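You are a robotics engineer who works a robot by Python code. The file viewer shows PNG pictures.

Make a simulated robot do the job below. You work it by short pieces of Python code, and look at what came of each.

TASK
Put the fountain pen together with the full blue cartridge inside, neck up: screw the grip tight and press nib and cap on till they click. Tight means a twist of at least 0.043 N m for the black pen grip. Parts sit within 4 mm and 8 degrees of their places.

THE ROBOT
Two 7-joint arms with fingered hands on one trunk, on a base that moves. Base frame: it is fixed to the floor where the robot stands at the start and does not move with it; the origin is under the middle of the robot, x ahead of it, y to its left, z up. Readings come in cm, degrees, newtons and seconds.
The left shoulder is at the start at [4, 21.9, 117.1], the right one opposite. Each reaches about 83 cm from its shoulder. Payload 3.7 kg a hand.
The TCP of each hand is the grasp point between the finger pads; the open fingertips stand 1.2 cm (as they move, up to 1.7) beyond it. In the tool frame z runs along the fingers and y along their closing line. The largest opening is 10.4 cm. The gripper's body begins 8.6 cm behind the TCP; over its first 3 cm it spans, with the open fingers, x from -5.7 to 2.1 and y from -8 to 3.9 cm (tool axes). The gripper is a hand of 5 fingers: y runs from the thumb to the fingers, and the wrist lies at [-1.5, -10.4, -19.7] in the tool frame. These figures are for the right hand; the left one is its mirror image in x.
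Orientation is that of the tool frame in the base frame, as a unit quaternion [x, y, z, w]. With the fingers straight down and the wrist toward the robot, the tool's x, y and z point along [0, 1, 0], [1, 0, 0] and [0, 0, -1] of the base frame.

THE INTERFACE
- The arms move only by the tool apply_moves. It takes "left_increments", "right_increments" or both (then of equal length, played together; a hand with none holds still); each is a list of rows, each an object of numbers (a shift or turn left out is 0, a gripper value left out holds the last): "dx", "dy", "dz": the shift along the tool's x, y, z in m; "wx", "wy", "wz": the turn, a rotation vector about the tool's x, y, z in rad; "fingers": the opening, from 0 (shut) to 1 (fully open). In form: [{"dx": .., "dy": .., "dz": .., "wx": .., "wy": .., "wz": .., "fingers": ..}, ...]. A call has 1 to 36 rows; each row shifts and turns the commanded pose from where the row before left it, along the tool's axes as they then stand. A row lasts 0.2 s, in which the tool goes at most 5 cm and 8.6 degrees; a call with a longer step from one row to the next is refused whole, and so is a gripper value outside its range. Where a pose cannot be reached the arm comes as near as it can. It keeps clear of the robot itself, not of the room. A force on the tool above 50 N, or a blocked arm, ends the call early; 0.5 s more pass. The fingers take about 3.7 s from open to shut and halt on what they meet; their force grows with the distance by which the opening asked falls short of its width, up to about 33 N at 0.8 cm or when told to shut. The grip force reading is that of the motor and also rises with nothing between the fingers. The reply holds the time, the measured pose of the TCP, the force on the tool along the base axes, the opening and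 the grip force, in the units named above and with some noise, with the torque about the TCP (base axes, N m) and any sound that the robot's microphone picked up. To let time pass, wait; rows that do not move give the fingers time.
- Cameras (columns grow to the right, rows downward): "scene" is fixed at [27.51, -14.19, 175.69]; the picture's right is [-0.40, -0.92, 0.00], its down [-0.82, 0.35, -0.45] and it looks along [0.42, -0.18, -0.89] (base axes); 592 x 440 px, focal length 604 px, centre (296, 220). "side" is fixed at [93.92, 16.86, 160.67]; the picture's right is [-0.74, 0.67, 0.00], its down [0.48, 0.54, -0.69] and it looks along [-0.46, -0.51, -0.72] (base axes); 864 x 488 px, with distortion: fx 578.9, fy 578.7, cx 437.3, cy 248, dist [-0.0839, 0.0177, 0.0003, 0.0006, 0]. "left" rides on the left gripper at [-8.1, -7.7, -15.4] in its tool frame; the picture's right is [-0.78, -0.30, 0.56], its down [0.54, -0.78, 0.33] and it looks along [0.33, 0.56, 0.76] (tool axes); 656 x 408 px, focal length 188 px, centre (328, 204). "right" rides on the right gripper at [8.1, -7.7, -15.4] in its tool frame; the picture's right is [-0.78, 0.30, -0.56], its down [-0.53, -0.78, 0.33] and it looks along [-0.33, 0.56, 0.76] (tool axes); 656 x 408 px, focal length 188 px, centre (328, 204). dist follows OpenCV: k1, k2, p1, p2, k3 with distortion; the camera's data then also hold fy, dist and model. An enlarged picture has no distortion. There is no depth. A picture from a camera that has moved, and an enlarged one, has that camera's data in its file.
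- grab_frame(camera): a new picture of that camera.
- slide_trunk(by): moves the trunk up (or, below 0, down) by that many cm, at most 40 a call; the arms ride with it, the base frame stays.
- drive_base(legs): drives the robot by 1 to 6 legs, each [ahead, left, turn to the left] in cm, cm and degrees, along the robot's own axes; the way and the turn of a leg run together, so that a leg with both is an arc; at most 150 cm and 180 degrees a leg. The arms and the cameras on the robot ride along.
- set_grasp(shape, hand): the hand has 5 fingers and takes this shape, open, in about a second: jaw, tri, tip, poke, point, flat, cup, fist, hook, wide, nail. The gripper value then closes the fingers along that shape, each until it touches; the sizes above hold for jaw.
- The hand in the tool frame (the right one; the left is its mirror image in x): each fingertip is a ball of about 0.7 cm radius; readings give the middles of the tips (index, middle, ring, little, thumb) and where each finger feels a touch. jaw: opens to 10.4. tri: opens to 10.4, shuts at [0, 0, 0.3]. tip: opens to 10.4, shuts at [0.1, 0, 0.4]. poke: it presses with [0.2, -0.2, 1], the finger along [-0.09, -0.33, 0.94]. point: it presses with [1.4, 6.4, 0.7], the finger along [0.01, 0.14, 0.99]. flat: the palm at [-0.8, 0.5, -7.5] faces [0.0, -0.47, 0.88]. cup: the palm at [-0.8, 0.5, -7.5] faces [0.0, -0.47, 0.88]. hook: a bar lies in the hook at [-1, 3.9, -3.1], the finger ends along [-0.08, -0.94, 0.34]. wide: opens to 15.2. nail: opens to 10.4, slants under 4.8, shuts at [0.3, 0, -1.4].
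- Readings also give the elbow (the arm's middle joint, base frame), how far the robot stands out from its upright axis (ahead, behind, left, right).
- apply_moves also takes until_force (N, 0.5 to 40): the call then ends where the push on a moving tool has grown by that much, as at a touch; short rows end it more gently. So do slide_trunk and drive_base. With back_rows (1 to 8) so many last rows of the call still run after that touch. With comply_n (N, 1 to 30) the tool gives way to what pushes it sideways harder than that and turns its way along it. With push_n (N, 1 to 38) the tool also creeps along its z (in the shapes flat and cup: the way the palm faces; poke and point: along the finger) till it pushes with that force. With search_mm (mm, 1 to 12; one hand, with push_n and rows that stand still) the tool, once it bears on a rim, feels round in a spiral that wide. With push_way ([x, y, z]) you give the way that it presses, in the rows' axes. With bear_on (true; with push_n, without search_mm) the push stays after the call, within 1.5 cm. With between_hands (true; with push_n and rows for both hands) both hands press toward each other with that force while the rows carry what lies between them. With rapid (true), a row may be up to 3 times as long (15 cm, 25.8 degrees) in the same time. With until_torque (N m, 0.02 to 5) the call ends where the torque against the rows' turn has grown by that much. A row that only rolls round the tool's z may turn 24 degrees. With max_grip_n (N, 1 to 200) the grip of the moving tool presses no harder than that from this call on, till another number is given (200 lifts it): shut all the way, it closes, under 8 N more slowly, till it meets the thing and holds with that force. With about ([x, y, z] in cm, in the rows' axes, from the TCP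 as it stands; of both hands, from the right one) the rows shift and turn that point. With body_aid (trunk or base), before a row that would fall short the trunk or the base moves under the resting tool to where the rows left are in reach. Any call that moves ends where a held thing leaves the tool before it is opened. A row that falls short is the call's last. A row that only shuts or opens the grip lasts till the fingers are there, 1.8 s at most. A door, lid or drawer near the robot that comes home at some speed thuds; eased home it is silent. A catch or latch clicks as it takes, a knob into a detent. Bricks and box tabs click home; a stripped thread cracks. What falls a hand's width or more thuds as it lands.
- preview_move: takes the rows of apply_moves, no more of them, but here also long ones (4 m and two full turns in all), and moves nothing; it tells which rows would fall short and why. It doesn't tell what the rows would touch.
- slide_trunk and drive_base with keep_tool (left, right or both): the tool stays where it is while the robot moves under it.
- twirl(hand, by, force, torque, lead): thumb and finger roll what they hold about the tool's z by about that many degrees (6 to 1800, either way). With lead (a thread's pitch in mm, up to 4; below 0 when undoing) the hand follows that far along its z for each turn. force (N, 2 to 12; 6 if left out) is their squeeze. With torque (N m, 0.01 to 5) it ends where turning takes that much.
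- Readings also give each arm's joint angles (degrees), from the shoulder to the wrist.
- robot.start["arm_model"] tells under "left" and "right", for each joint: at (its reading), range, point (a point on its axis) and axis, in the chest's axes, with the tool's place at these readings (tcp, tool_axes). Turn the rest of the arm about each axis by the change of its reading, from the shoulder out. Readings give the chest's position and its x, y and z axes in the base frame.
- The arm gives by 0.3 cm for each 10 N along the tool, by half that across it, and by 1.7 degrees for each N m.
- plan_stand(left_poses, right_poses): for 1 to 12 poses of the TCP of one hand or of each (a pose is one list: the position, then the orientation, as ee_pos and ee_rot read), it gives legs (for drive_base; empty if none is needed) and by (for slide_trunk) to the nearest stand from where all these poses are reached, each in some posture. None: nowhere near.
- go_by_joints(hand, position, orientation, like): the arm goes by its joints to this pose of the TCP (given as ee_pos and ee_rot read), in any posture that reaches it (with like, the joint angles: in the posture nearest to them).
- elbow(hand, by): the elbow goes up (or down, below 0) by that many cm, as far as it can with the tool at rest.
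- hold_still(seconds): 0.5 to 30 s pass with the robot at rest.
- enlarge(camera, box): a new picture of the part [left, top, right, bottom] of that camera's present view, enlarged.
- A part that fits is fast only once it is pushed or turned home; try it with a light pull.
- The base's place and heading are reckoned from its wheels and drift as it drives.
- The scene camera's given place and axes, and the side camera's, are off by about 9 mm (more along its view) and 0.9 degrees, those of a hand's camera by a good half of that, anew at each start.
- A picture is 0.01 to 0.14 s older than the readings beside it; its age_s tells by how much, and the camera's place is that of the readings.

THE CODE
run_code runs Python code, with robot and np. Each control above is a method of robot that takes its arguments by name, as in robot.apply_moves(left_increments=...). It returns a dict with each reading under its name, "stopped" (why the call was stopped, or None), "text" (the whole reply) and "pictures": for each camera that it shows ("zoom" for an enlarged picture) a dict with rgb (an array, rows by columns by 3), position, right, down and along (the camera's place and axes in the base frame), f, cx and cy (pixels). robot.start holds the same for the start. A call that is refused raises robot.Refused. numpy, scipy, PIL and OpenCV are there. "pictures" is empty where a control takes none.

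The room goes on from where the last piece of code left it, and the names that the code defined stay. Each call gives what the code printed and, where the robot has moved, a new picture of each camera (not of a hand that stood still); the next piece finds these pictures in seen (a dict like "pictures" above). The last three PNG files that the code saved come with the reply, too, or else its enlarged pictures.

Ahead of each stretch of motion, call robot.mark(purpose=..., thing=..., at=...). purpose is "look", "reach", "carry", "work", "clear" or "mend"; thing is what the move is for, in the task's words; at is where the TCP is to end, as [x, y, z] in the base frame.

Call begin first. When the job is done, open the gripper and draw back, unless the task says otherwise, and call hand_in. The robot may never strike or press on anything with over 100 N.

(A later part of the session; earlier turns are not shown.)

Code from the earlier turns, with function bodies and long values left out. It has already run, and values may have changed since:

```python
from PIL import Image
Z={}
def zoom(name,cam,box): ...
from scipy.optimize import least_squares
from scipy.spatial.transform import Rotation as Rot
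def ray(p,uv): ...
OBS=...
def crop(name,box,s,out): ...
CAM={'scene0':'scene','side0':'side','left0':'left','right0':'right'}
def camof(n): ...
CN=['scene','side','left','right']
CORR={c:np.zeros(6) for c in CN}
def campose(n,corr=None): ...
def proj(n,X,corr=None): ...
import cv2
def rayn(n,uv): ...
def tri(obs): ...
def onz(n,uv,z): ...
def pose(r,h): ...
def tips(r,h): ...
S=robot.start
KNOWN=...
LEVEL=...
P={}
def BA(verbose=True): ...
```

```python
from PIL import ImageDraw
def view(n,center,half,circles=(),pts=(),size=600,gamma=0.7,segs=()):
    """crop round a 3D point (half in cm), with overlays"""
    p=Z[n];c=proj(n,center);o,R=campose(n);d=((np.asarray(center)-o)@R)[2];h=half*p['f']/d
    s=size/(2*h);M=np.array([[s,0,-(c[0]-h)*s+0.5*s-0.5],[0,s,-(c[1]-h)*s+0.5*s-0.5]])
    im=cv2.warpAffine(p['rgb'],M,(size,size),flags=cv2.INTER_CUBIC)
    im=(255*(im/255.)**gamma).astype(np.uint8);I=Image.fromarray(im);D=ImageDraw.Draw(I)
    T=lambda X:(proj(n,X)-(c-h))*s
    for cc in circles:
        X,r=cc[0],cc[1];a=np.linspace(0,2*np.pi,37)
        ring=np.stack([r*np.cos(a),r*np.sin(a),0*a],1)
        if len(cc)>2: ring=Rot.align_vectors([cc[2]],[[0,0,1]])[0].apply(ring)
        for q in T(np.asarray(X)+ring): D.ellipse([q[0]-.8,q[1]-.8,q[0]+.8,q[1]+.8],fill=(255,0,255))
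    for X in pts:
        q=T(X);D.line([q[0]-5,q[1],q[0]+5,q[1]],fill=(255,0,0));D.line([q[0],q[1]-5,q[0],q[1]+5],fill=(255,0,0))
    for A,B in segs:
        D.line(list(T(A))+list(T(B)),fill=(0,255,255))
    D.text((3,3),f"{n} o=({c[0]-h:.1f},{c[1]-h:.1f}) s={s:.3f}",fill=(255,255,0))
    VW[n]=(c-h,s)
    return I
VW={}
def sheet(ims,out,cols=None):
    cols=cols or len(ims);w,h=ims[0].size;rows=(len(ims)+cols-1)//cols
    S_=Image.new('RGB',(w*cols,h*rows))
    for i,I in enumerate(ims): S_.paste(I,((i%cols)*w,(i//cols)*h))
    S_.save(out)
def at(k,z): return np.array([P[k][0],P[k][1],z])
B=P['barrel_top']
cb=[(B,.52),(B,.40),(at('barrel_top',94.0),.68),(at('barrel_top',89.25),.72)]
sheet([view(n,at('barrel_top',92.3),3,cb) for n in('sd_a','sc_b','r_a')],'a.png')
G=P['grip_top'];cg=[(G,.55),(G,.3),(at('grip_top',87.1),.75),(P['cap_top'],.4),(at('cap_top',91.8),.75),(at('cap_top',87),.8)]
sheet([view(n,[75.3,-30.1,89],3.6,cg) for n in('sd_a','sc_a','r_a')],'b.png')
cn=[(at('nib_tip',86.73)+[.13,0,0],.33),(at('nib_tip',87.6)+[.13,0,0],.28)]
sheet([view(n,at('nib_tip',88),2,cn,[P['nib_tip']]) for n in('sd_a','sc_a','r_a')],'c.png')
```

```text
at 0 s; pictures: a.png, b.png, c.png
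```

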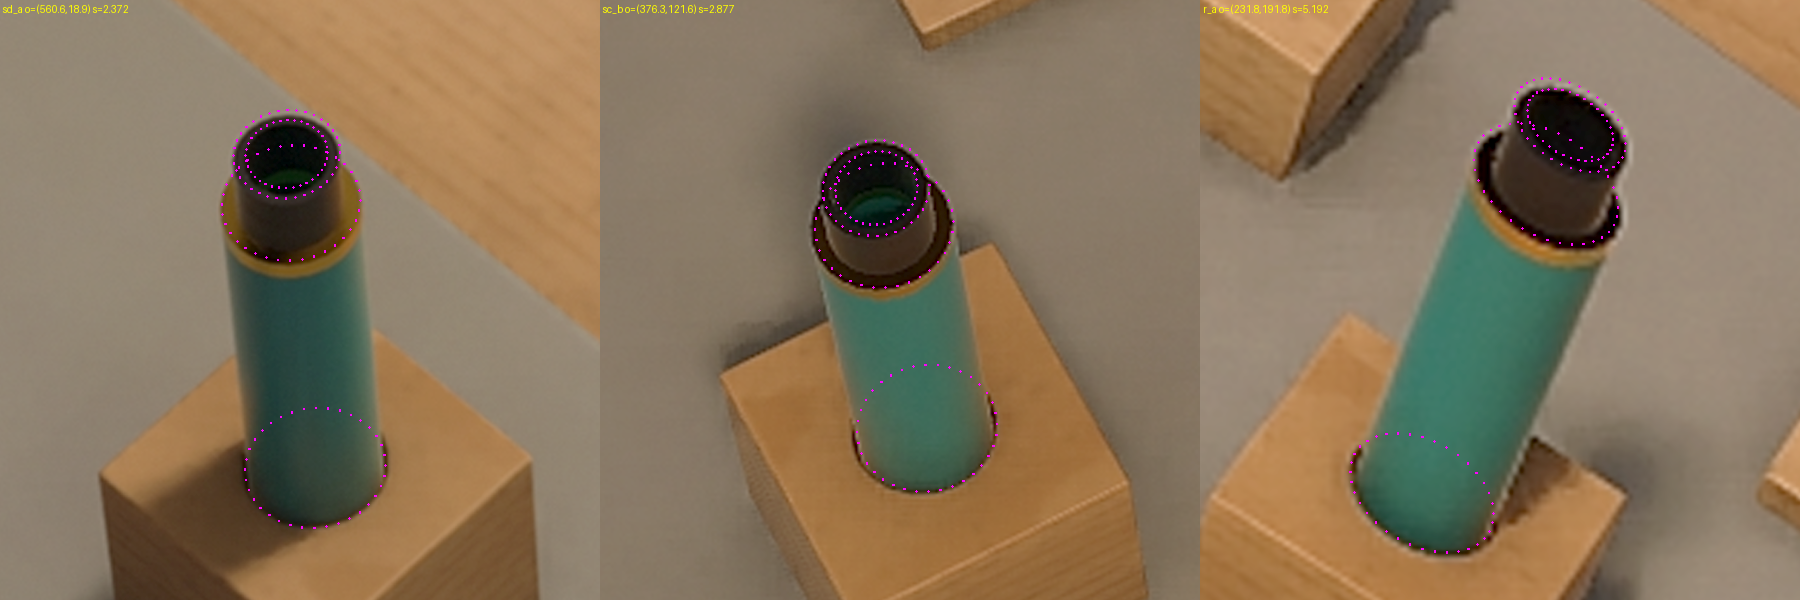

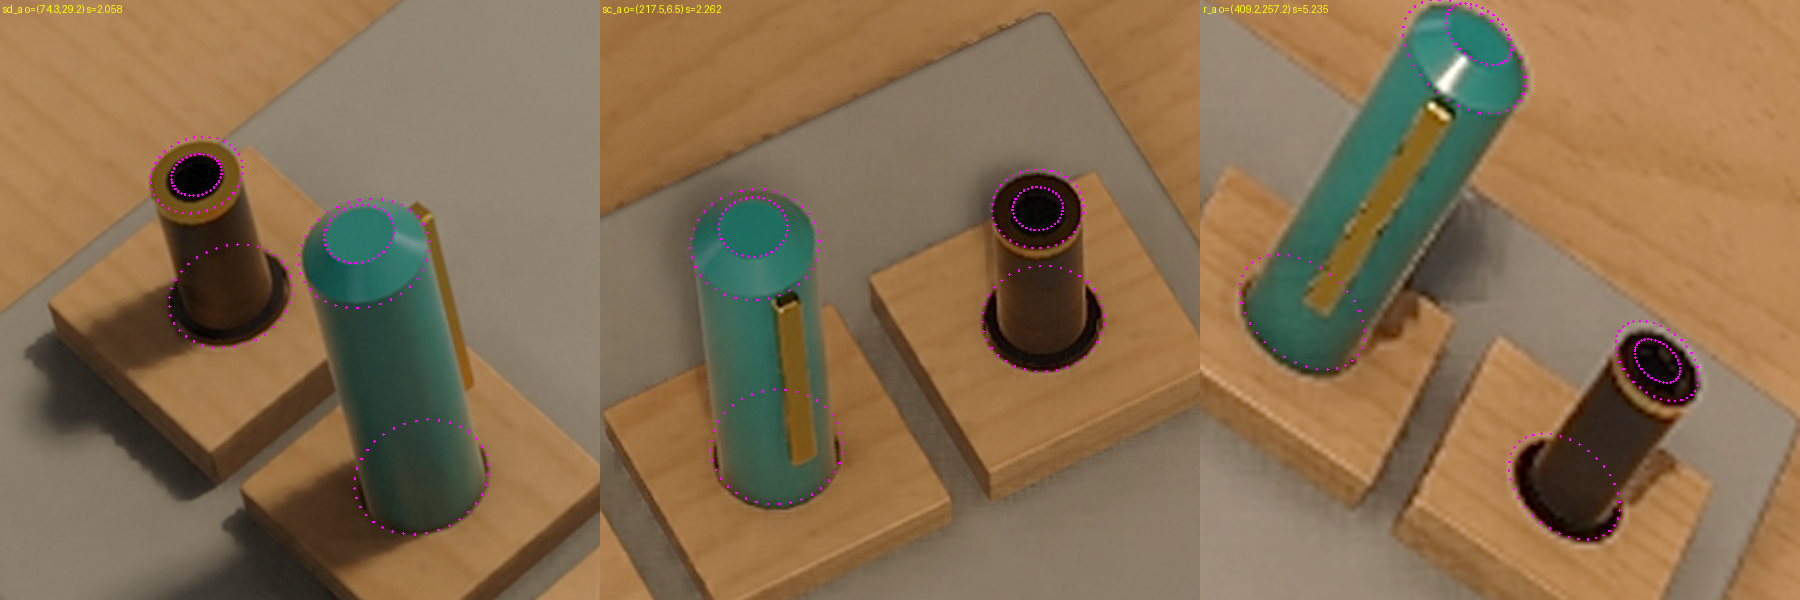

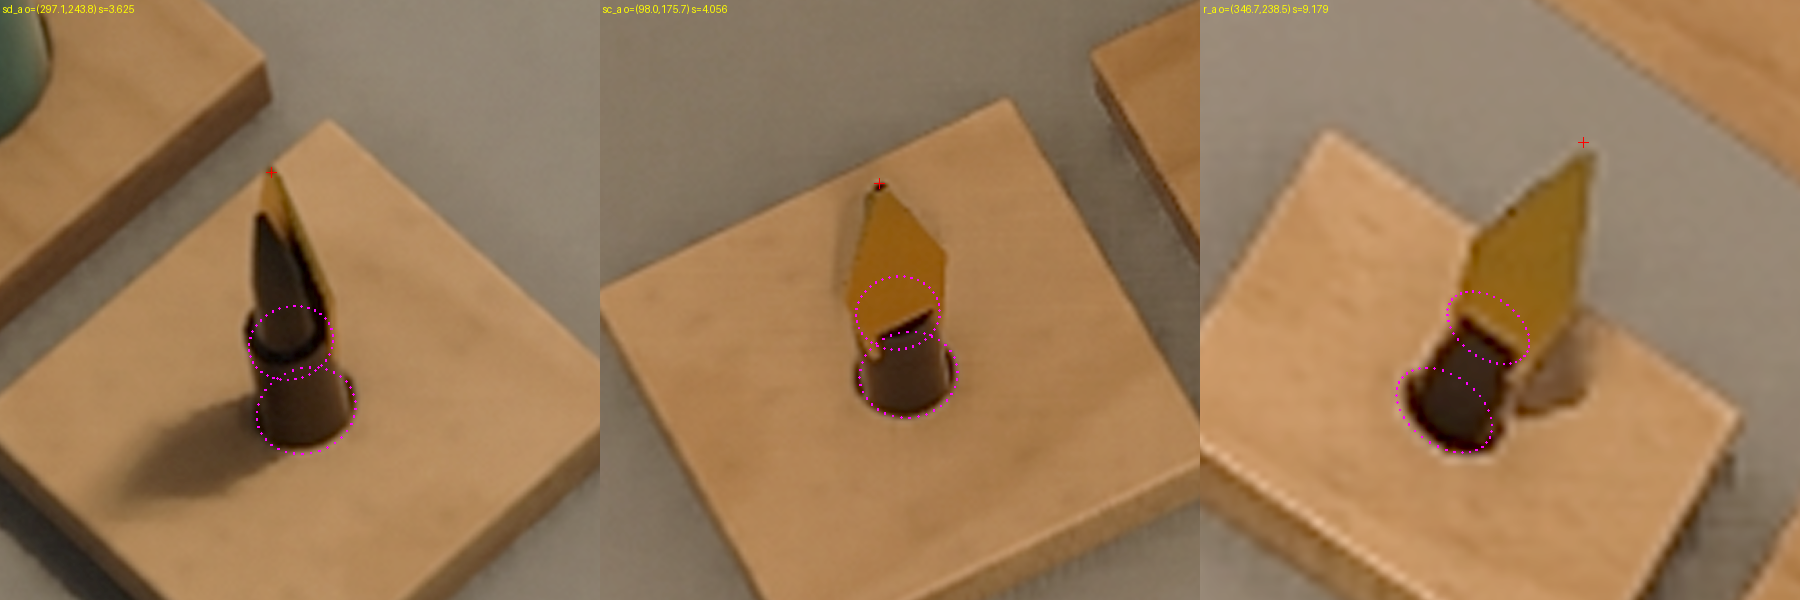

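```python
AM=S['arm_model']
def Rdown(yaw):
    a=np.radians(yaw);y=np.array([np.cos(a),np.sin(a),0]);z=np.array([0,0,-1.]);return Rot.from_matrix(np.stack([np.cross(y,z),y,z],1))
def Rside(az,tilt):
    a,t=np.radians([az,tilt]);back=np.array([np.cos(a),np.sin(a),0]);z=-back*np.cos(t)-np.array([0,0,1])*np.sin(t)
    y=np.array([np.sin(a),-np.cos(a),0]);return Rot.from_matrix(np.stack([np.cross(y,z),y,z],1))
def fk(h,q):
    m=AM[h];R=np.eye(3);t=np.zeros(3);pts=[]
    for i in range(7):
        a=np.array(m['axis'][i]);a/=np.linalg.norm(a);p=np.array(m['point'][i]);pts.append(R@p+t)
        Ri=Rot.from_rotvec(a*np.radians(q[i]-m['at'][i])).as_matrix()
        t=t+R@(p-Ri@p);R=R@Ri
    return R@np.array(m['tcp'])+t,R@np.array(m['tool_axes']).T,np.array(pts)
def ik(h,pos,R,stand,q0,zc=117):
    Rb=Rot.from_euler('z',stand[2],degrees=True);o=np.array([stand[0],stand[1],zc])
    pl=Rb.inv().apply(np.asarray(pos)-o);Rl=(Rb.inv()*R).as_matrix();rg=np.array(AM[h]['range'])
    def f(q):
        p,Rr,_=fk(h,q);return np.r_[p-pl,30*Rot.from_matrix(Rr@Rl.T).as_rotvec(),0.002*(q-q0)]
    s=least_squares(f,q0,bounds=(rg[:,0],rg[:,1]));pts=Rb.apply(fk(h,s.x)[2])+o
    return s.x,np.linalg.norm(s.fun[:6]),pts
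stand=(18.5,-19,6)
RP={'cart':([73.5,-11.2,92.3],75),'cart_up':([67.45,-21.2,102],75),'grip':([75.4,-32,89.3],30),'gripon':([67.45,-21.2,97],75),'nib':([74.7,-24.5,88.9],10),'cap':([75.1,-28.3,91.3],85),'capup':([67.45,-21.2,105.5],85)}
q=np.array(S['right_joint angles'])
for k,(p,y) in RP.items():
    q,e,pts=ik('right',p,Rdown(y),stand,q);print(k,q.round(),round(e,2),pts[3].round(),pts[5].round())
for az,t in[(110,25),(120,25),(120,30),(135,25)]:
    R=Rside(az,t);p=np.array([67.45,-21.2,91.3])
    q,e,pts=ik('left',p,R,stand,np.array(S['left_joint angles']));print(az,t,q.round(),round(e,2),pts[3].round(),pts[5].round(),'cam',(p+R.apply([-8.1,-7.7,-15.4])).round(1))
print('rcam',[(np.array(p)+Rdown(y).apply([8.1,-7.7,-15.4])).round(1) for p,y in RP.values()])
r=robot.plan_stand(left_poses=[[67.45,-21.2,91.3]+list(Rside(120,25).as_quat())],right_poses=[list(p)+list(Rdown(y).as_quat()) for p,y in RP.values()]);print(r['text'])
```

```text
cart [ 61.  11. -49.  73.  66. -76. -24.] 0.0 [ 53. -42. 103.] [ 72. -22. 112.]
cart_up [ 62.  28. -40.  99.  76. -90. -14.] 0.0 [ 52. -51. 105.] [ 66. -32. 122.]
grip [ 44.  37. -37.  97.  47. -75.  12.] 0.0 [ 46. -56.  99.] [ 67. -39. 109.]
gripon [ 54.  27. -39.  99.  71. -88. -17.] 0.0 [ 50. -51. 102.] [ 66. -32. 117.]
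nib [ 43.  21. -39.  99.  22. -89.  36.] 0.0 [ 47. -48.  96.] [ 65. -28. 109.]
cap [ 52.  21. -24.  73.  67. -95. -54.] 0.0 [ 50. -48. 100.] [ 76. -39. 111.]
capup [  61.   15.  -24.   93.   71. -108.  -26.] 0.0 [ 53. -45. 104.] [ 68. -32. 125.]
110 25 [ 19.  14. -42. 111.   7. -45.  92.] 0.0 [31. 11. 88.] [51. -7. 98.] cam [ 56.6 -13.9 105.1]
120 25 [ 22.  15. -52. 112. -12. -53. 114.] 0.0 [32. 11. 89.] [ 49. -10.  98.] cam [ 55.5 -15.9 105.1]
120 30 [ 30.  18. -59. 113.  -8. -61. 118.] 0.0 [35. 13. 91.] [ 49. -11. 100.] cam [ 56.1 -17.  106. ]
135 25 [ 39.  16. -76. 111. -23. -78. 146.] 0.0 [39. 12. 93.] [ 47. -15.  98.] cam [ 54.6 -19.2 105.1]
rcam [array([ 63.7, -16.5, 107.7]), array([ 57.6, -26.5, 117.4]), array([ 64.7, -28.8, 104.7]), array([ 57.6, -26.5, 112.4]), array([ 65.7, -17.9, 104.3]), array([ 66.4, -35.3, 106.7]), array([ 58.7, -28.2, 120.9])]
legs: [[22.5, -7.5, 0.0]]
by: 0.0
at 0 s; pictures: scene, side
```

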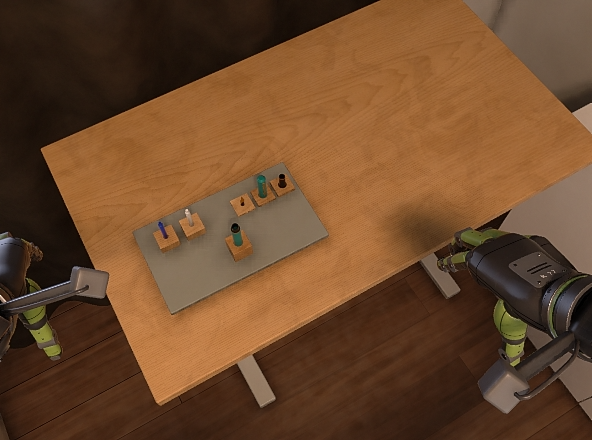

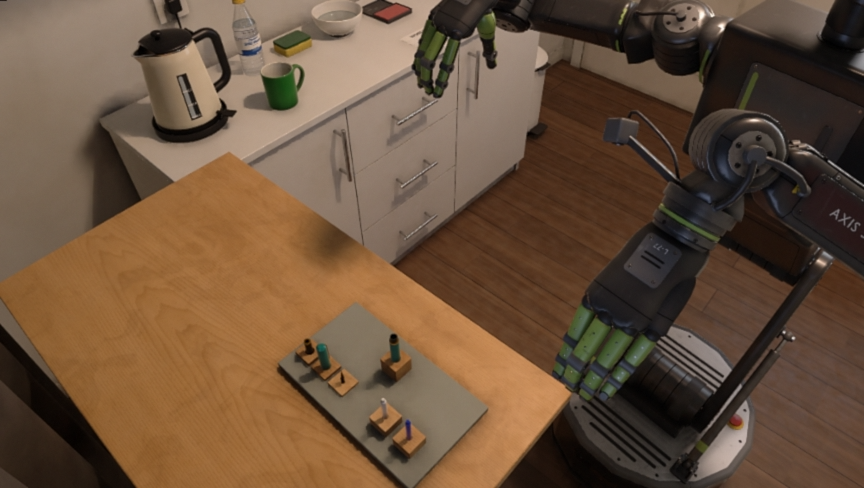

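```python
robot.mark(purpose='reach',thing='pen barrel and blue cartridge',at=[58.5,-53.7,115.5])
r=robot.drive_base(legs=[[20,-15,0]]);print(r['text'])
if not r['stopped']:
    r=robot.set_grasp(shape='tip',hand='left')
    r=robot.set_grasp(shape='tip',hand='right');print(r['text'])
LAST=r
```

```text
t: 2.4
left_ee_pos: [78.3, -12.17, 111.71]
left_ee_rot: [0.709, 0.705, -0.001, -0.002]
left_force: [0.1, -0.4, 0.6]
left_moment: [-0.01, -0.02, -0.01]
left_opening: 10.37
left_finger_force: 0.1
left_shape: jaw
left_fingertips: [[-0.63, 5.78, 0.34], [1.03, 5.92, 0.39], [2.78, 6.06, 0.01], [4.29, 5.74, -1.9], [-0.04, -5.94, 0.27]]
left_joint angles: [94.7, 15.2, -68.9, 79.1, 57.3, -94.2, 56.8]
left_elbow: [54.65, 13.34, 120.35]
right_ee_pos: [57.49, -53.99, 115.41]
right_ee_rot: [0.709, 0.705, 0.0, -0.002]
right_force: [-0.8, 0.4, 0.1]
right_moment: [0.0, 0.02, 0.01]
right_opening: 10.38
right_finger_force: 0.0
right_shape: jaw
right_fingertips: [[0.55, 5.79, 0.27], [-1.1, 5.95, 0.43], [-2.78, 5.9, -0.03], [-4.32, 5.76, -1.87], [-0.03, -5.95, 0.2]]
right_joint angles: [56.5, 77.0, -10.5, 118.1, 83.5, -104.0, 30.7]
right_elbow: [30.49, -67.74, 114.72]
trunk travel left (down, up): [-40.7, 6.4]
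robot x, y, heading: [19.3, -14.86, -0.1]
stands out: [66.6, 33.8, 35.6, 60.2]
chest position: [19.68, -15.14, 116.99]
chest axes: [[1.0, -0.0051, -0.0024], [0.0051, 1.0, 0.002], [0.0024, -0.0021, 1.0]]
t: 4.2
left_ee_pos: [78.28, -12.14, 111.72]
left_ee_rot: [0.708, 0.706, 0.0, -0.002]
left_force: [-0.7, 0.5, -0.1]
left_moment: [0.0, -0.04, -0.02]
left_opening: 10.4
left_finger_force: 0.1
left_shape: tip
left_fingertips: [[-0.08, 5.85, 0.19], [0.92, -0.45, -4.79], [2.5, -0.68, -5.49], [3.67, -0.81, -6.13], [0.06, -6.05, 0.18]]
left_joint angles: [94.7, 15.1, -68.9, 79.0, 57.3, -94.2, 56.8]
left_elbow: [54.65, 13.34, 120.35]
right_ee_pos: [57.46, -53.99, 115.44]
right_ee_rot: [0.709, 0.705, 0.0, -0.001]
right_force: [-0.5, -0.7, 0.1]
right_moment: [0.0, -0.02, -0.03]
right_opening: 10.35
right_finger_force: 0.1
right_shape: tip
right_fingertips: [[-0.04, 5.76, 0.3], [-0.82, -0.35, -4.59], [-2.5, -0.73, -5.37], [-3.71, -0.93, -5.7], [-0.03, -5.95, 0.2]]
right_joint angles: [56.5, 77.0, -10.5, 118.0, 83.4, -104.0, 30.6]
right_elbow: [30.49, -67.74, 114.72]
trunk travel left (down, up): [-40.7, 6.4]
robot x, y, heading: [19.29, -14.85, -0.1]
stands out: [65.7, 33.8, 35.6, 60.2]
chest position: [19.63, -15.1, 116.99]
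chest axes: [[1.0, -0.0051, -0.002], [0.0051, 1.0, 0.0017], [0.002, -0.0017, 1.0]]
at 4 s; pictures: scene, right, left, side
```

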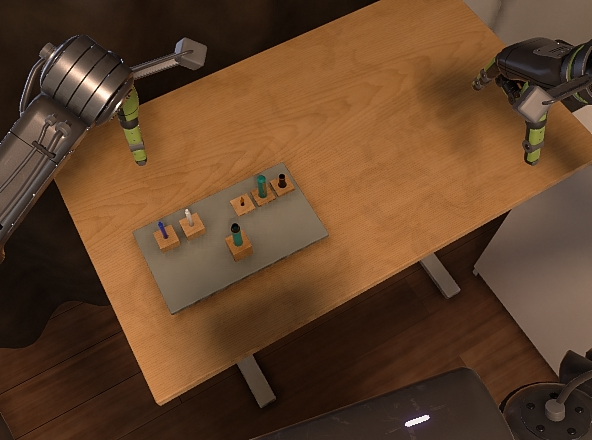

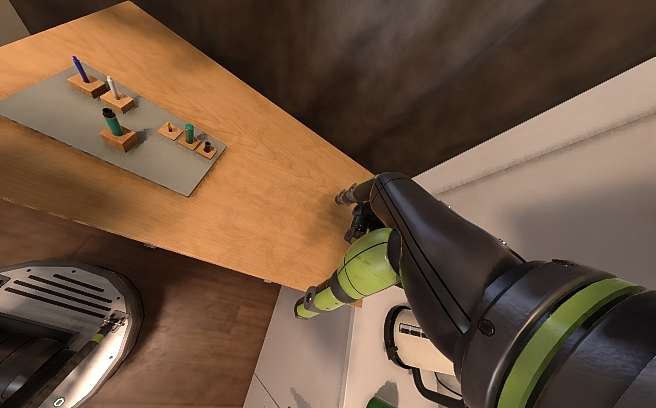

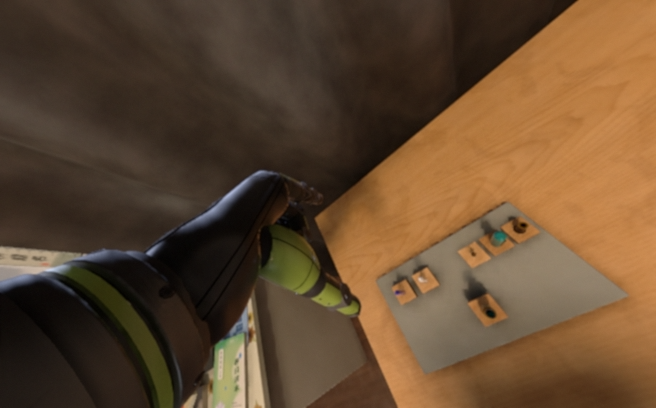

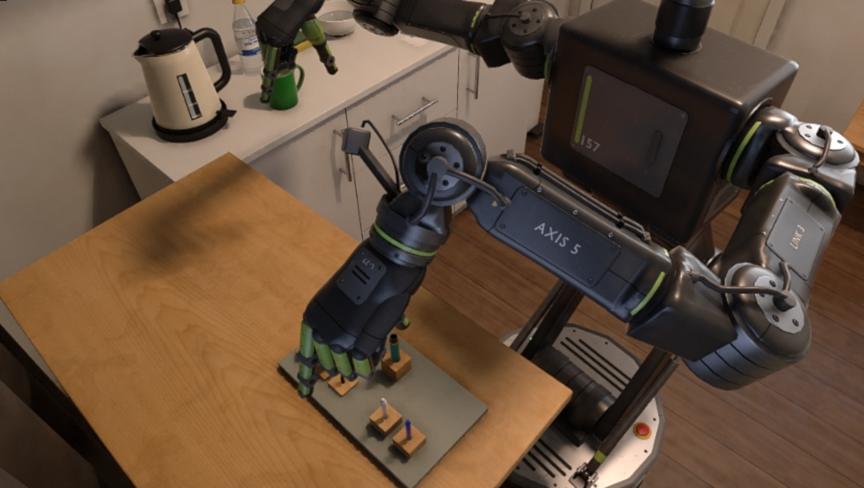

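```python
R1=LAST
for k in('left','right','scene','side'): Z[k+'1']=seen[k];CAM[k+'1']=k
zoom('l_b','left',[370,195,560,335]);zoom('r_b','right',[55,45,235,165])
zoom('sc_c','scene',[455,60,592,175]);zoom('sd_c','side',[235,20,375,120]);zoom('sc_d','scene',[90,110,190,185]);zoom('sd_d','side',[280,305,430,405])
crop('l_b',(0,0,656,408),2,'a.png');crop('r_b',(0,0,656,408),2,'b.png')
def ballc(n,X,r=.7):
    o,R=campose(n);return (X,r,(X-o)/np.linalg.norm(X-o))
tr,tl=tips(R1,'right'),tips(R1,'left')
L_=[('sc_c',tr[0]),('sc_c',tr[4]),('sd_c',tr[0]),('sd_c',tr[4]),('sc_d',tl[4]),('sd_d',tl[0])]
sheet([view(n,X,3,[ballc(n,X)],size=400) for n,X in L_],'c.png',3)
```

```text
l_b 2.91 times; it has an f, cx and cy of its own (408, 656, 3) 546.6 -71.3 26.2
r_b 3.40 times; it has an f, cx and cy of its own (408, 656, 3) 637.7 950.2 540.6
sc_c 3.83 times; it has an f, cx and cy of its own (440, 592, 3) 2312.7 -540.5 612.2
sd_c 4.64 times; it has an f, cx and cy of its own (486, 864, 3) 2684.2 1057.7 1083.3
sc_d 5.87 times; it has an f, cx and cy of its own (440, 592, 3) 3546.1 1211.2 645.3
sd_d 4.77 times; it has an f, cx and cy of its own (486, 864, 3) 2761.8 829.3 -272.5
at 4 s; pictures: a.png, b.png, c.png
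```

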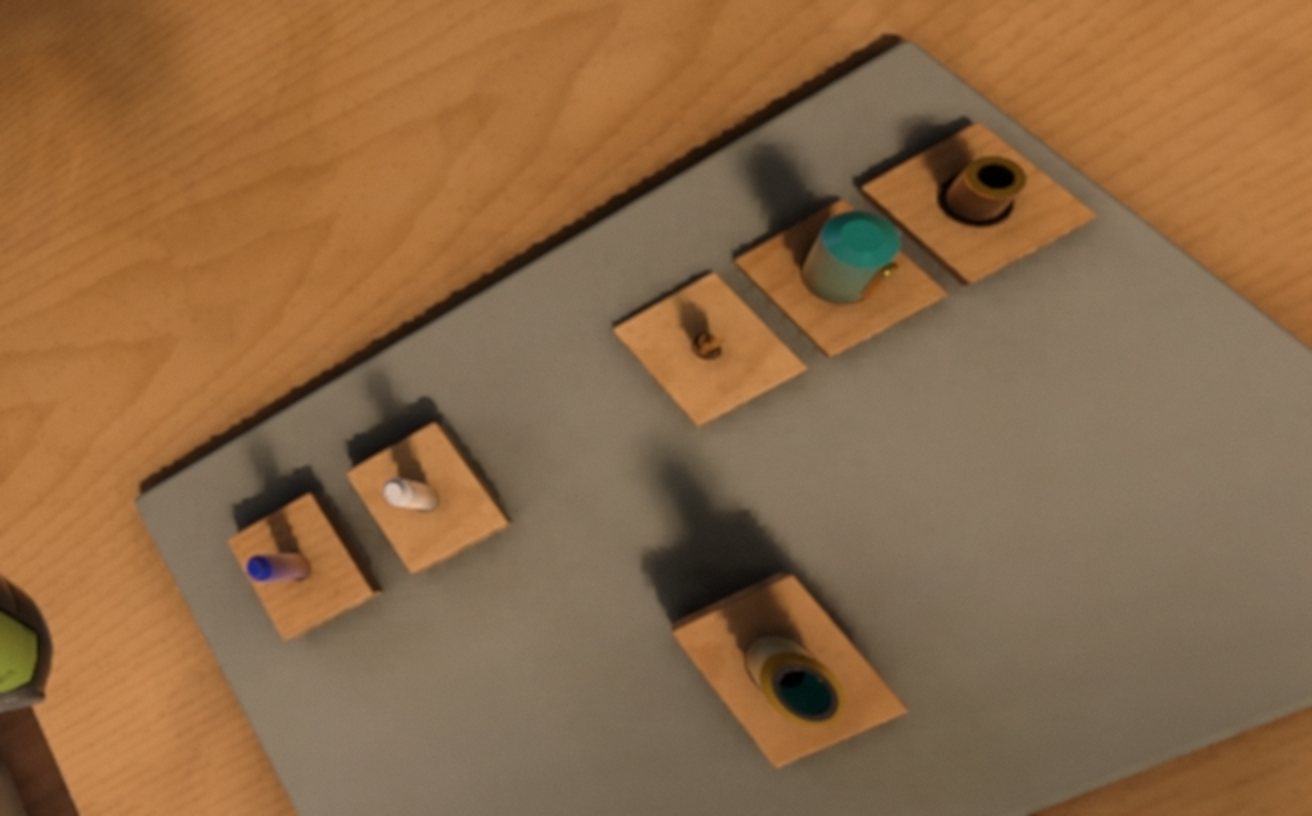

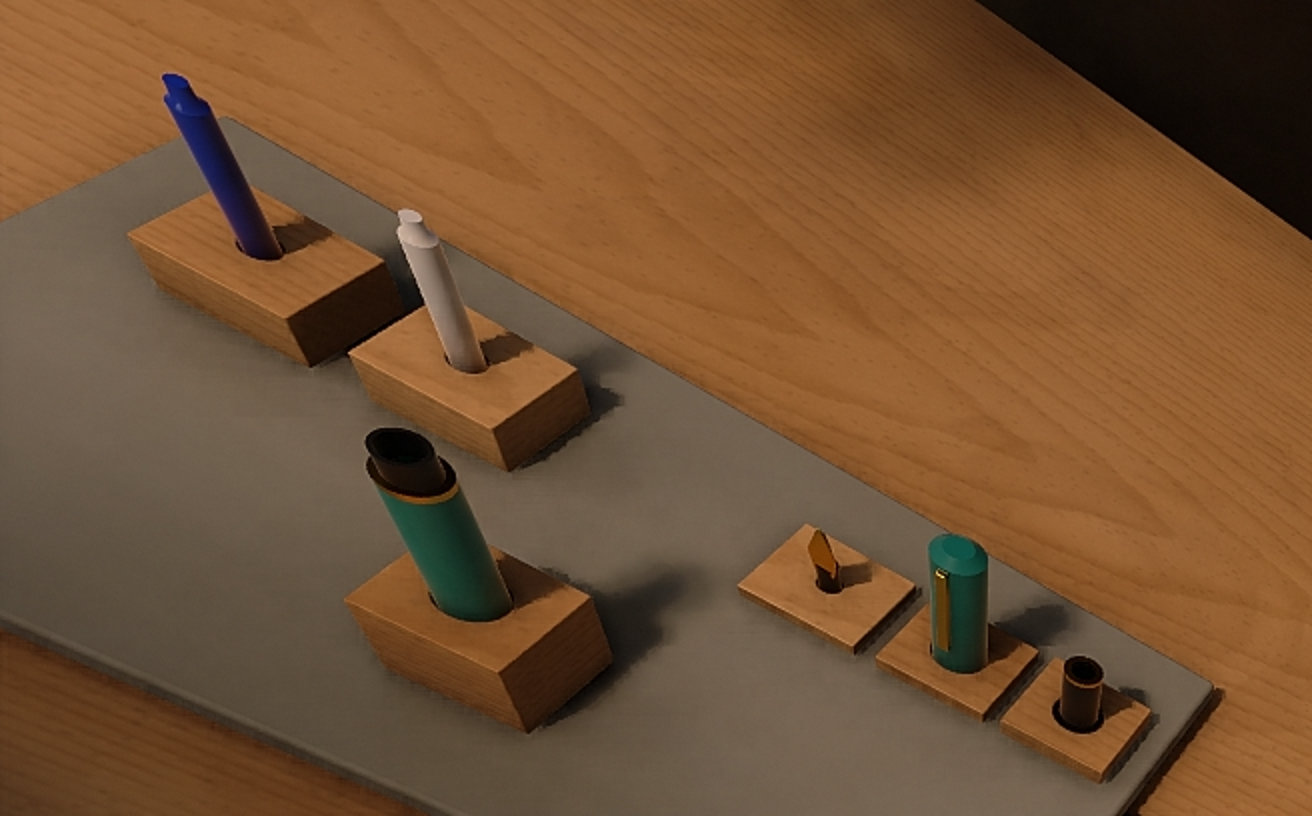

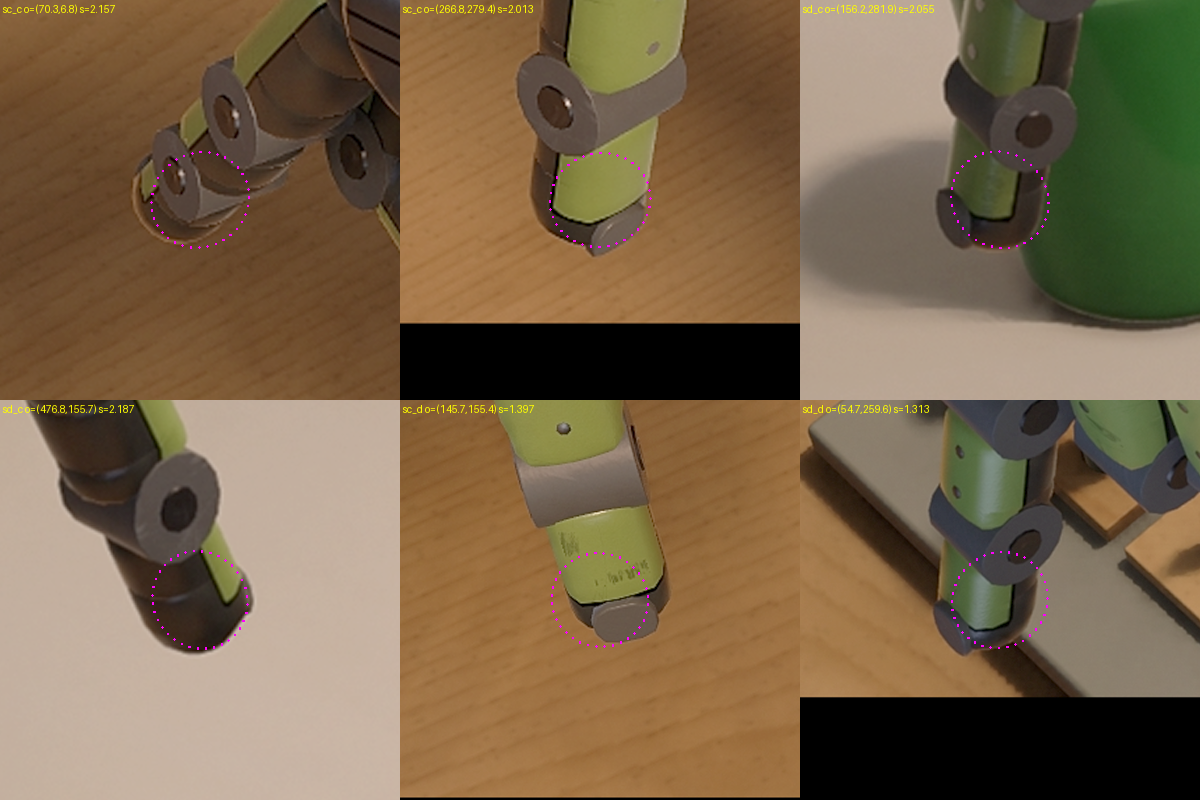

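```python
def add(n,d,s=1):
    for k,uv in d.items(): OBS.setdefault(k,{})[n]=(uv[0]/s,uv[1]/s)
add('l_b',{'barrel_top':(806,693),'blue_top':(258,569),'white_top':(394,491),'grip_top':(997,176),'cap_top':(863,235),'MFR':(907,41),'MFL':(137,499),
 'bb+-':(792,575),'bb++':(673,633),'bb-+':(778,768),'bb--':(908,710),'nb+-':(712,273),'nb++':(614,328),'nb-+':(699,425),'nb--':(807,368),
 'cb+-':(311,493),'cb++':(229,541),'cb-+':(286,640),'cb--':(376,593)},2)
add('r_b',{'barrel_top':(399,446),'blue_top':(175,79),'white_top':(410,216),'grip_top':(1083,670),'cap_top':(958,545),'nib_tip':(818,529),'MFR':(1214,686),'MFL':(227,116),
 'bb+-':(592,597),'bb-+':(345,600),'bb--':(500,673),'nb+-':(917,586),'nb++':(806,523),'nb-+':(738,585),'nb--':(852,648),
 'cb+-':(385,262),'cb-+':(128,235),'cb--':(287,319)},2)
def vw(n,xy,o=None,s=None):
    return (o[0]+xy[0]/s,o[1]+xy[1]/s)
KN0=KNOWN[:3]
KNOWN=KNOWN[3:]+[('sc_c',vw(0,(184,192),(70.3,6.8),2.157),tr[0],4),('sc_c',vw(0,(186,192),(266.8,279.4),2.013),tr[4],4),
 ('sd_c',vw(0,(194,200),(156.2,281.9),2.055),tr[0],4),('sd_c',vw(0,(193,200),(476.8,155.7),2.187),tr[4],4),
 ('sc_d',vw(0,(217,184),(145.7,155.4),1.397),tl[4],6),('sd_d',vw(0,(186,200),(54.7,259.6),1.313),tl[0],6)]
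GRP={'left0':'L0','l_a':'L0','right0':'R0','r_a':'R0','l_b':'L1','left1':'L1','r_b':'R1','right1':'R1'}
GC={}
def campose(n,corr=None):
    p=Z[n];cr=corr or {**CORR,**GC};c=cr[camof(n)]
    if n in GRP and GRP[n] in cr: c=c+cr[GRP[n]]
    R=np.stack([p['right'],p['down'],p['along']],1)
    return np.array(p['position'])+R@c[:3], R@Rot.from_rotvec(c[3:]).as_matrix()
def BA(verbose=True,show=None):
    names=[k for k in OBS if len(OBS[k])>1];gs=sorted(set(GRP.values()));keys=CN+gs;m=6*len(keys)
    x0=np.concatenate([CORR[c] for c in CN]+[GC.get(g,np.zeros(6)) for g in gs]+[P[k] if k in P else tri(OBS[k])[0] for k in names])
    byim={}
    for i,k in enumerate(names):
        for n,uv in OBS[k].items(): byim.setdefault(n,[]).append((i,uv))
    def res(x):
        corr={c:x[6*i:6*i+6] for i,c in enumerate(keys)};XX=x[m:].reshape(-1,3);X=dict(zip(names,XX));r=[]
        for c in CN:
            s=1 if c in('scene','side') else .55
            r+=list(corr[c]/(s*np.array([.5,.5,.9,.009,.009,.009])))
        for g in gs: r+=list(corr[g]/(np.array([.06]*3+[.002]*3)*(3 if g in('L0','R0') else 1)))
        for n,l in byim.items():
            r+=list(((proj(n,XX[[i for i,_ in l]],corr)-np.array([uv for _,uv in l]))/(0.7 if n in CAM else 1.2)).ravel())
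        c0={c:corr[c] for c in CN}
        for n,uv,Xk,s in KNOWN: r+=list((proj(n,Xk,c0)-uv)/s)
        for g in LEVEL:
            z=np.array([X[k][2] for k in g]);r+=list((z-z.mean())/0.03)
        return np.array(r)
    s=least_squares(res,x0,loss='soft_l1')
    for i,c in enumerate(keys): (CORR if c in CN else GC)[c]=s.x[6*i:6*i+6]
    P.update(dict(zip(names,s.x[m:].reshape(-1,3))))
    if verbose:
        for c in keys: v={**CORR,**GC}[c];print(c,v[:3].round(2),np.degrees(v[3:]).round(2))
        for k in (show or names): print(k,P[k].round(2),[round(float(np.linalg.norm(proj(n,P[k])-uv)),1) for n,uv in OBS[k].items()])
        for n,uv,Xk,s_ in KNOWN: print(n,(proj(n,Xk,CORR)-uv).round(1))
BA()
```

```text
scene [-0.26  0.81  0.71] [-0.04 -0.11  0.26]
side [ 0.15 -0.2   0.35] [-0.18  0.12 -0.04]
left [-0.01 -0.47 -0.41] [ 0.05 -0.22 -0.41]
right [-0.02 -0.43  0.09] [ 0.02 -0.06 -0.44]
L0 [-0.05  0.19 -0.15] [-0.09 -0.26  0.14]
L1 [ 0.01 -0.02  0.  ] [ 0.01  0.   -0.06]
R0 [ 0.02  0.03 -0.18] [ 0.02 -0.16  0.03]
R1 [-0.01  0.01  0.01] [-0.03  0.   -0.05]
barrel_top [ 67.33 -21.1   94.72] [0.5, 0.9, 0.2, 1.1, 0.7, 0.3]
blue_top [ 73.42 -10.99  92.72] [0.6, 0.2, 1.1, 0.2, 1.4, 0.4]
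white_top [ 73.85 -15.47  92.72] [0.5, 0.1, 0.5, 0.3, 0.3, 0.5]
grip_top [ 75.34 -31.89  89.56] [0.5, 0.4, 1.0, 0.7, 0.4, 0.3]
cap_top [ 75.03 -28.21  92.08] [1.4, 0.3, 1.0, 2.6, 0.6, 0.9]
nib_tip [ 74.52 -24.44  89.44] [0.2, 0.4, 1.4, 1.0, 0.6]
TNL [50.14 -1.53 84.44] [0.6, 0.3, 1.4, 0.9]
TFL [100.86   4.24  84.44] [0.2, 0.4, 0.3]
MNL [61.78 -7.76 85.96] [0.4, 0.3, 0.9, 0.2]
MNR [ 64.25 -35.31  85.98] [0.9, 0.3, 1.1, 2.0]
MFR [ 79.98 -33.91  85.96] [0.6, 1.6, 0.4, 0.8, 0.5, 0.5]
MFL [77.39 -6.2  85.97] [0.3, 1.0, 0.7, 0.9, 0.7]
bb+- [ 69.04 -22.52  89.09] [0.2, 1.7, 1.2, 0.2, 0.7]
bb++ [ 68.71 -19.38  89.11] [1.5, 1.1, 1.5, 1.6, 0.3]
bb-+ [ 65.61 -19.7   89.09] [0.9, 4.1, 3.0, 2.3, 1.7, 0.3]
bb-- [ 65.87 -22.84  89.1 ] [3.5, 0.6, 1.1, 1.1, 0.9]
nb+- [ 76.38 -25.85  86.55] [0.2, 1.7, 1.2, 1.2, 0.8, 0.9]
nb++ [ 76.06 -22.7   86.55] [1.0, 0.6, 0.9, 1.4, 1.1, 0.6]
nb-+ [ 72.94 -23.01  86.56] [0.2, 1.2, 0.8, 1.1, 0.4, 0.5]
nb-- [ 73.23 -26.14  86.56] [1.2, 0.6, 0.9, 1.2, 0.4, 0.8]
cb+- [ 75.12 -12.41  87.86] [0.4, 0.7, 1.2, 0.5, 0.9]
cb++ [74.8  -9.3  87.88] [1.1, 1.6, 1.1, 0.8, 0.4]
cb-+ [71.69 -9.6  87.86] [0.7, 0.5, 2.6, 1.0, 0.5, 0.3]
cb-- [ 71.96 -12.73  87.86] [0.9, 0.3, 2.4, 0.7, 1.0]
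right0 [ 0.1 -3.4]
right0 [ 0.3 -1. ]
left0 [-0.  -1.5]
left0 [-0.8  1.1]
sc_c [4.3 1. ]
sc_c [ 2.1 -0.6]
sd_c [-0.7  0.9]
sd_c [-1.   0.8]
sc_d [-6.   2.5]
sd_d [ 2.7 -2.9]
at 4 s; pictures: none, as the robot has not moved
```

```python
from math import comb
from scipy.spatial.transform import Slerp
def bez(pts,s):
    pts=np.array(pts,float);n=len(pts)-1
    return sum(comb(n,i)*(1-s)**(n-i)*s**i*pts[i] for i in range(n+1))
def ease(u): return 0.5-0.5*np.cos(np.pi*np.clip(u,0,1))
def path(p0,R0,pts,R1,n,u0=0,u1=1,r0=0,r1=1):
    sl=Slerp([0,1],Rot.concatenate([R0,R1]));out=[]
    for i in range(1,n+1):
        u=np.clip((i/n-u0)/(u1-u0),0,1)
        out.append((bez([p0]+list(pts),ease(u)),sl(float(ease((u-r0)/(r1-r0))))))
    return out
def rows_of(p0,R0,ps,op=None,opfrom=0):
    rows=[];p,R=p0,R0
    for i,(q,Q) in enumerate(ps):
        d=R.inv().apply(q-p)/100;w=(R.inv()*Q).as_rotvec()
        row=dict(zip(['dx','dy','dz','wx','wy','wz'],[float(v) for v in np.r_[d,w]]))
        if op is not None and i>=opfrom: row['fingers']=float(op/10.4)
        rows.append(row);p,R=q,Q
    return rows
def rowmax(rows): return (round(max(100*np.linalg.norm([r.get(k,0) for k in('dx','dy','dz')]) for r in rows),2),round(max(np.degrees(np.linalg.norm([r.get(k,0) for k in('wx','wy','wz')])) for r in rows),2))
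def hand_sph(h,p,R,o):
    a=np.array([[0,o/2+.7,.5,.8],[.5,o*.3+2.6,-2.5,1.2],[.8,o*.15+3,-5,1.2],[1,2.8,-7.5,1.3],[-1,2.8,-3,1.4],[-2.8,2.6,-3.5,1.4],[-4.5,2,-4.5,1.4],[-1,0,-3.5,1.2],[-4,0,-5.5,1.5],[-1.7,0,-9.5,4.1],[-1.5,-3,-12,4.1],
      [0,-o/2-.7,.4,.8],[0,-o*.3-2.6,-3.5,1.2],[0,-4.5,-8,2.3],[-1.5,-6.5,-14.5,4.5],[-1.5,-10.4,-19.7,6.5],[8.4,-8.4,-16.4,2.6],[5,-8.5,-17,1.5]])
    c=a[:,:3].copy()
    if h=='left': c[:,0]*=-1
    return p+R.apply(c),a[:,3]
def gap(A,B):
    D=np.linalg.norm(A[0][:,None]-B[0][None],axis=2)-A[1][:,None]-B[1][None];i=np.unravel_index(D.argmin(),D.shape);return round(float(D.min()),1),int(i[0]),int(i[1])
def parts_sph(keys):
    rad=dict(barrel_top=.7,blue_top=.36,white_top=.36,grip_top=.55,cap_top=.85,nib_tip=.4);c=[];r=[]
    for k in keys:
        for z in np.arange(86,P[k][2],.4): c.append(at(k,z));r.append(rad[k])
    for k in('bb+-','bb++','bb-+','bb--'): c.append(P[k]);r.append(.05)
    return np.array(c),np.array(r)
ALL=['barrel_top','blue_top','white_top','grip_top','cap_top','nib_tip']
RL=Rside(120,27);pL=at('barrel_top',91.2);zL=RL.apply([0,0,1])
pl0,Rl0=pose(LAST,'left');pr0,Rr0=pose(LAST,'right')
N=26
psL=path(pl0,Rl0,[pL-14*zL+[0,0,4],pL-4*zL],RL,N,r1=1)
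psR=path(pr0,Rr0,[at('blue_top',110)+[0,-4,0],at('blue_top',95.7)],Rdown(75),N)
rl,rr=rows_of(pl0,Rl0,psL,3.6),rows_of(pr0,Rr0,psR,2.2)
print(rowmax(rl),rowmax(rr))
for a,b in list(zip(psL,psR))[1::2]:
    A,Bb=hand_sph('left',*a,5),hand_sph('right',*b,4);print(a[0].round(),b[0].round(),gap(A,Bb),gap(A,parts_sph(ALL)),gap(Bb,parts_sph(ALL)),(A[0][:,2]-A[1]).min().round(1))
A=hand_sph('left',pL,RL,3.6);print('final',gap(A,parts_sph(ALL[1:])),(A[0][:,2]-A[1]).min())
A=hand_sph('left',pL,RL,1.35)
for k,(p,y) in RP.items(): print(k,gap(A,hand_sph('right',np.array(p),Rdown(y),2.2)))
print(robot.preview_move(left_increments=rl,right_increments=rr)['text'])
```

```text
(np.float64(1.6), np.float64(4.18)) (np.float64(3.51), np.float64(4.54))
[ 78. -12. 111.] [ 58. -53. 115.] (26.5, 16, 16) (17.5, 11, 38) (34.8, 0, 64) 110.1
[ 76. -12. 111.] [ 59. -50. 115.] (23.5, 16, 16) (16.6, 11, 38) (31.8, 0, 80) 109.3
[ 74. -12. 109.] [ 61. -45. 114.] (19.1, 16, 16) (15.3, 11, 38) (27.4, 0, 80) 107.9
[ 72. -12. 107.] [ 64. -39. 113.] (14.0, 16, 16) (13.6, 0, 38) (22.5, 0, 80) 106.1
[ 69. -12. 105.] [ 66. -32. 111.] (9.1, 16, 16) (11.5, 0, 38) (17.6, 0, 21) 104.0
[ 67. -12. 103.] [ 68. -26. 109.] (5.4, 16, 16) (9.7, 0, 38) (13.5, 0, 21) 101.7
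[ 66. -13. 101.] [ 70. -21. 107.] (3.8, 16, 16) (8.3, 0, 38) (10.5, 11, 21) 99.5
[ 65. -14.  99.] [ 72. -17. 104.] (4.0, 16, 16) (7.2, 11, 21) (8.3, 11, 21) 97.4
[ 65. -15.  97.] [ 73. -14. 101.] (4.2, 1, 11) (5.8, 0, 21) (7.4, 11, 21) 95.0
[ 65. -16.  95.] [ 73. -13.  99.] (3.2, 1, 11) (4.5, 0, 21) (5.2, 0, 38) 92.7
[ 65. -17.  94.] [ 73. -12.  97.] (2.9, 1, 11) (3.7, 0, 19) (3.7, 0, 38) 91.0
[ 65. -18.  93.] [ 73. -11.  96.] (2.7, 1, 11) (3.1, 0, 18) (2.8, 11, 55) 90.0
[ 66. -18.  93.] [ 73. -11.  96.] (2.7, 1, 11) (3.0, 0, 17) (2.5, 11, 55) 89.6
final (1.2, 11, 71) 87.8334278899803
cart (2.7, 2, 12)
cart_up (5.9, 3, 0)
grip (10.8, 16, 16)
gripon (2.2, 1, 0)
nib (3.3, 0, 12)
cap (6.0, 0, 1)
capup (8.7, 9, 0)
every row is in reach
left fingertips at the last pose, as now bent (base frame): [[70.6, -15.2, 93.1], [62.9, -14.2, 94.5], [61.9, -13.1, 93.4], [61.3, -12.2, 92.6], [60.4, -21.1, 93.1]]
right fingertips at the last pose, as now bent (base frame): [[74.7, -5.1, 95.5], [74.0, -11.3, 100.4], [75.5, -12.1, 101.1], [76.6, -12.6, 101.5], [71.7, -16.4, 95.6]]
at 4 s; pictures: scene, side
```

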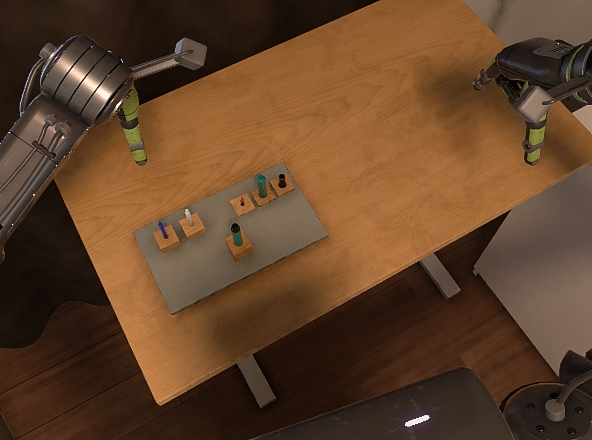

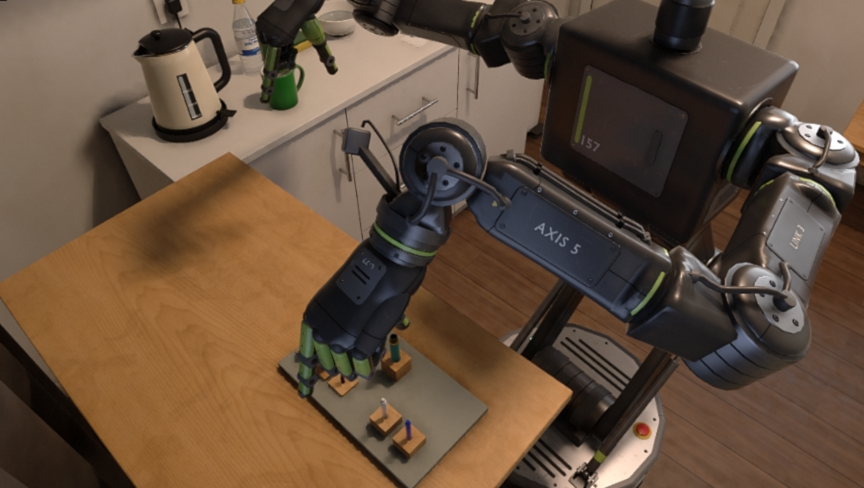

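```python
N=24
psL=path(pl0,Rl0,[pL-14*zL+[0,0,4],pL-3.5*zL],RL,N,u1=.88)
psR=path(pr0,Rr0,[at('blue_top',110)+[1,-4,0],at('blue_top',95.2)],Rdown(75),N)
rl,rr=rows_of(pl0,Rl0,psL,3.0),rows_of(pr0,Rr0,psR,2.0)
robot.mark(purpose='reach',thing='blue cartridge (right hand) and pen barrel (left hand)',at=[73.4,-11.0,92.3])
def go(**k):
    global LAST
    LAST=robot.apply_moves(**k);print(LAST['text']);return LAST
go(left_increments=rl,right_increments=rr)
def zoom3(name,cam,X,half):
    p=robot.grab_frame(camera=cam)['pictures'][cam];Z['_t']=p;CAM['_t']=cam
    c=proj('_t',X);o,R=campose('_t');d=((np.asarray(X)-o)@R)[2];H,W=p['rgb'].shape[:2]
    h=max(half*p['f']/d,H/12);w=h*W/H
    cx,cy=np.clip(c[0],w,W-w),np.clip(c[1],h,H-h)
    z=robot.enlarge(camera=cam,box=[int(round(v)) for v in(cx-w,cy-h,cx+w,cy+h)]);Z[name]=z['pictures']['zoom']
```

```text
t: 10.0
left_ee_pos: [65.75, -18.2, 92.96]
left_ee_rot: [0.426, 0.737, -0.264, 0.453]
left_force: [0.6, 0.0, 0.1]
left_moment: [0.02, 0.02, -0.04]
left_opening: 2.89
left_finger_force: 0.0
left_shape: tip
left_fingertips: [[-0.03, 2.21, 0.38], [0.92, -0.45, -4.79], [2.5, -0.68, -5.49], [3.67, -0.77, -6.14], [0.01, -2.24, 0.28]]
left_joint angles: [38.8, 29.4, -72.4, 123.6, -14.2, -69.9, 139.4]
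left_elbow: [42.09, 20.92, 95.02]
right_ee_pos: [73.48, -10.6, 95.22]
right_ee_rot: [0.129, 0.992, -0.001, -0.003]
right_force: [-0.2, 0.2, -0.9]
right_moment: [0.02, 0.0, 0.01]
right_opening: 2.02
right_finger_force: 0.1
right_shape: tip
right_fingertips: [[-0.02, 1.59, 0.38], [-0.77, -0.33, -4.7], [-2.54, -0.69, -5.62], [-3.58, -0.87, -6.2], [0.04, -1.77, 0.37]]
right_joint angles: [67.6, 10.9, -55.7, 73.7, 74.0, -76.1, -24.2]
right_elbow: [52.68, -41.49, 106.08]
left joints allow a turn about the tool's z of: [220.0, -100.0]
right joints allow a turn about the tool's z of: [160.0, -50.0]
trunk travel left (down, up): [-40.7, 6.4]
robot x, y, heading: [19.29, -14.85, -0.1]
stands out: [60.6, 33.8, 42.7, 34.0]
chest position: [19.84, -14.94, 117.05]
chest axes: [[1.0, -0.0051, -0.0025], [0.0051, 1.0, -0.0004], [0.0025, 0.0004, 1.0]]
at 10 s; pictures: scene, right, left, side
```

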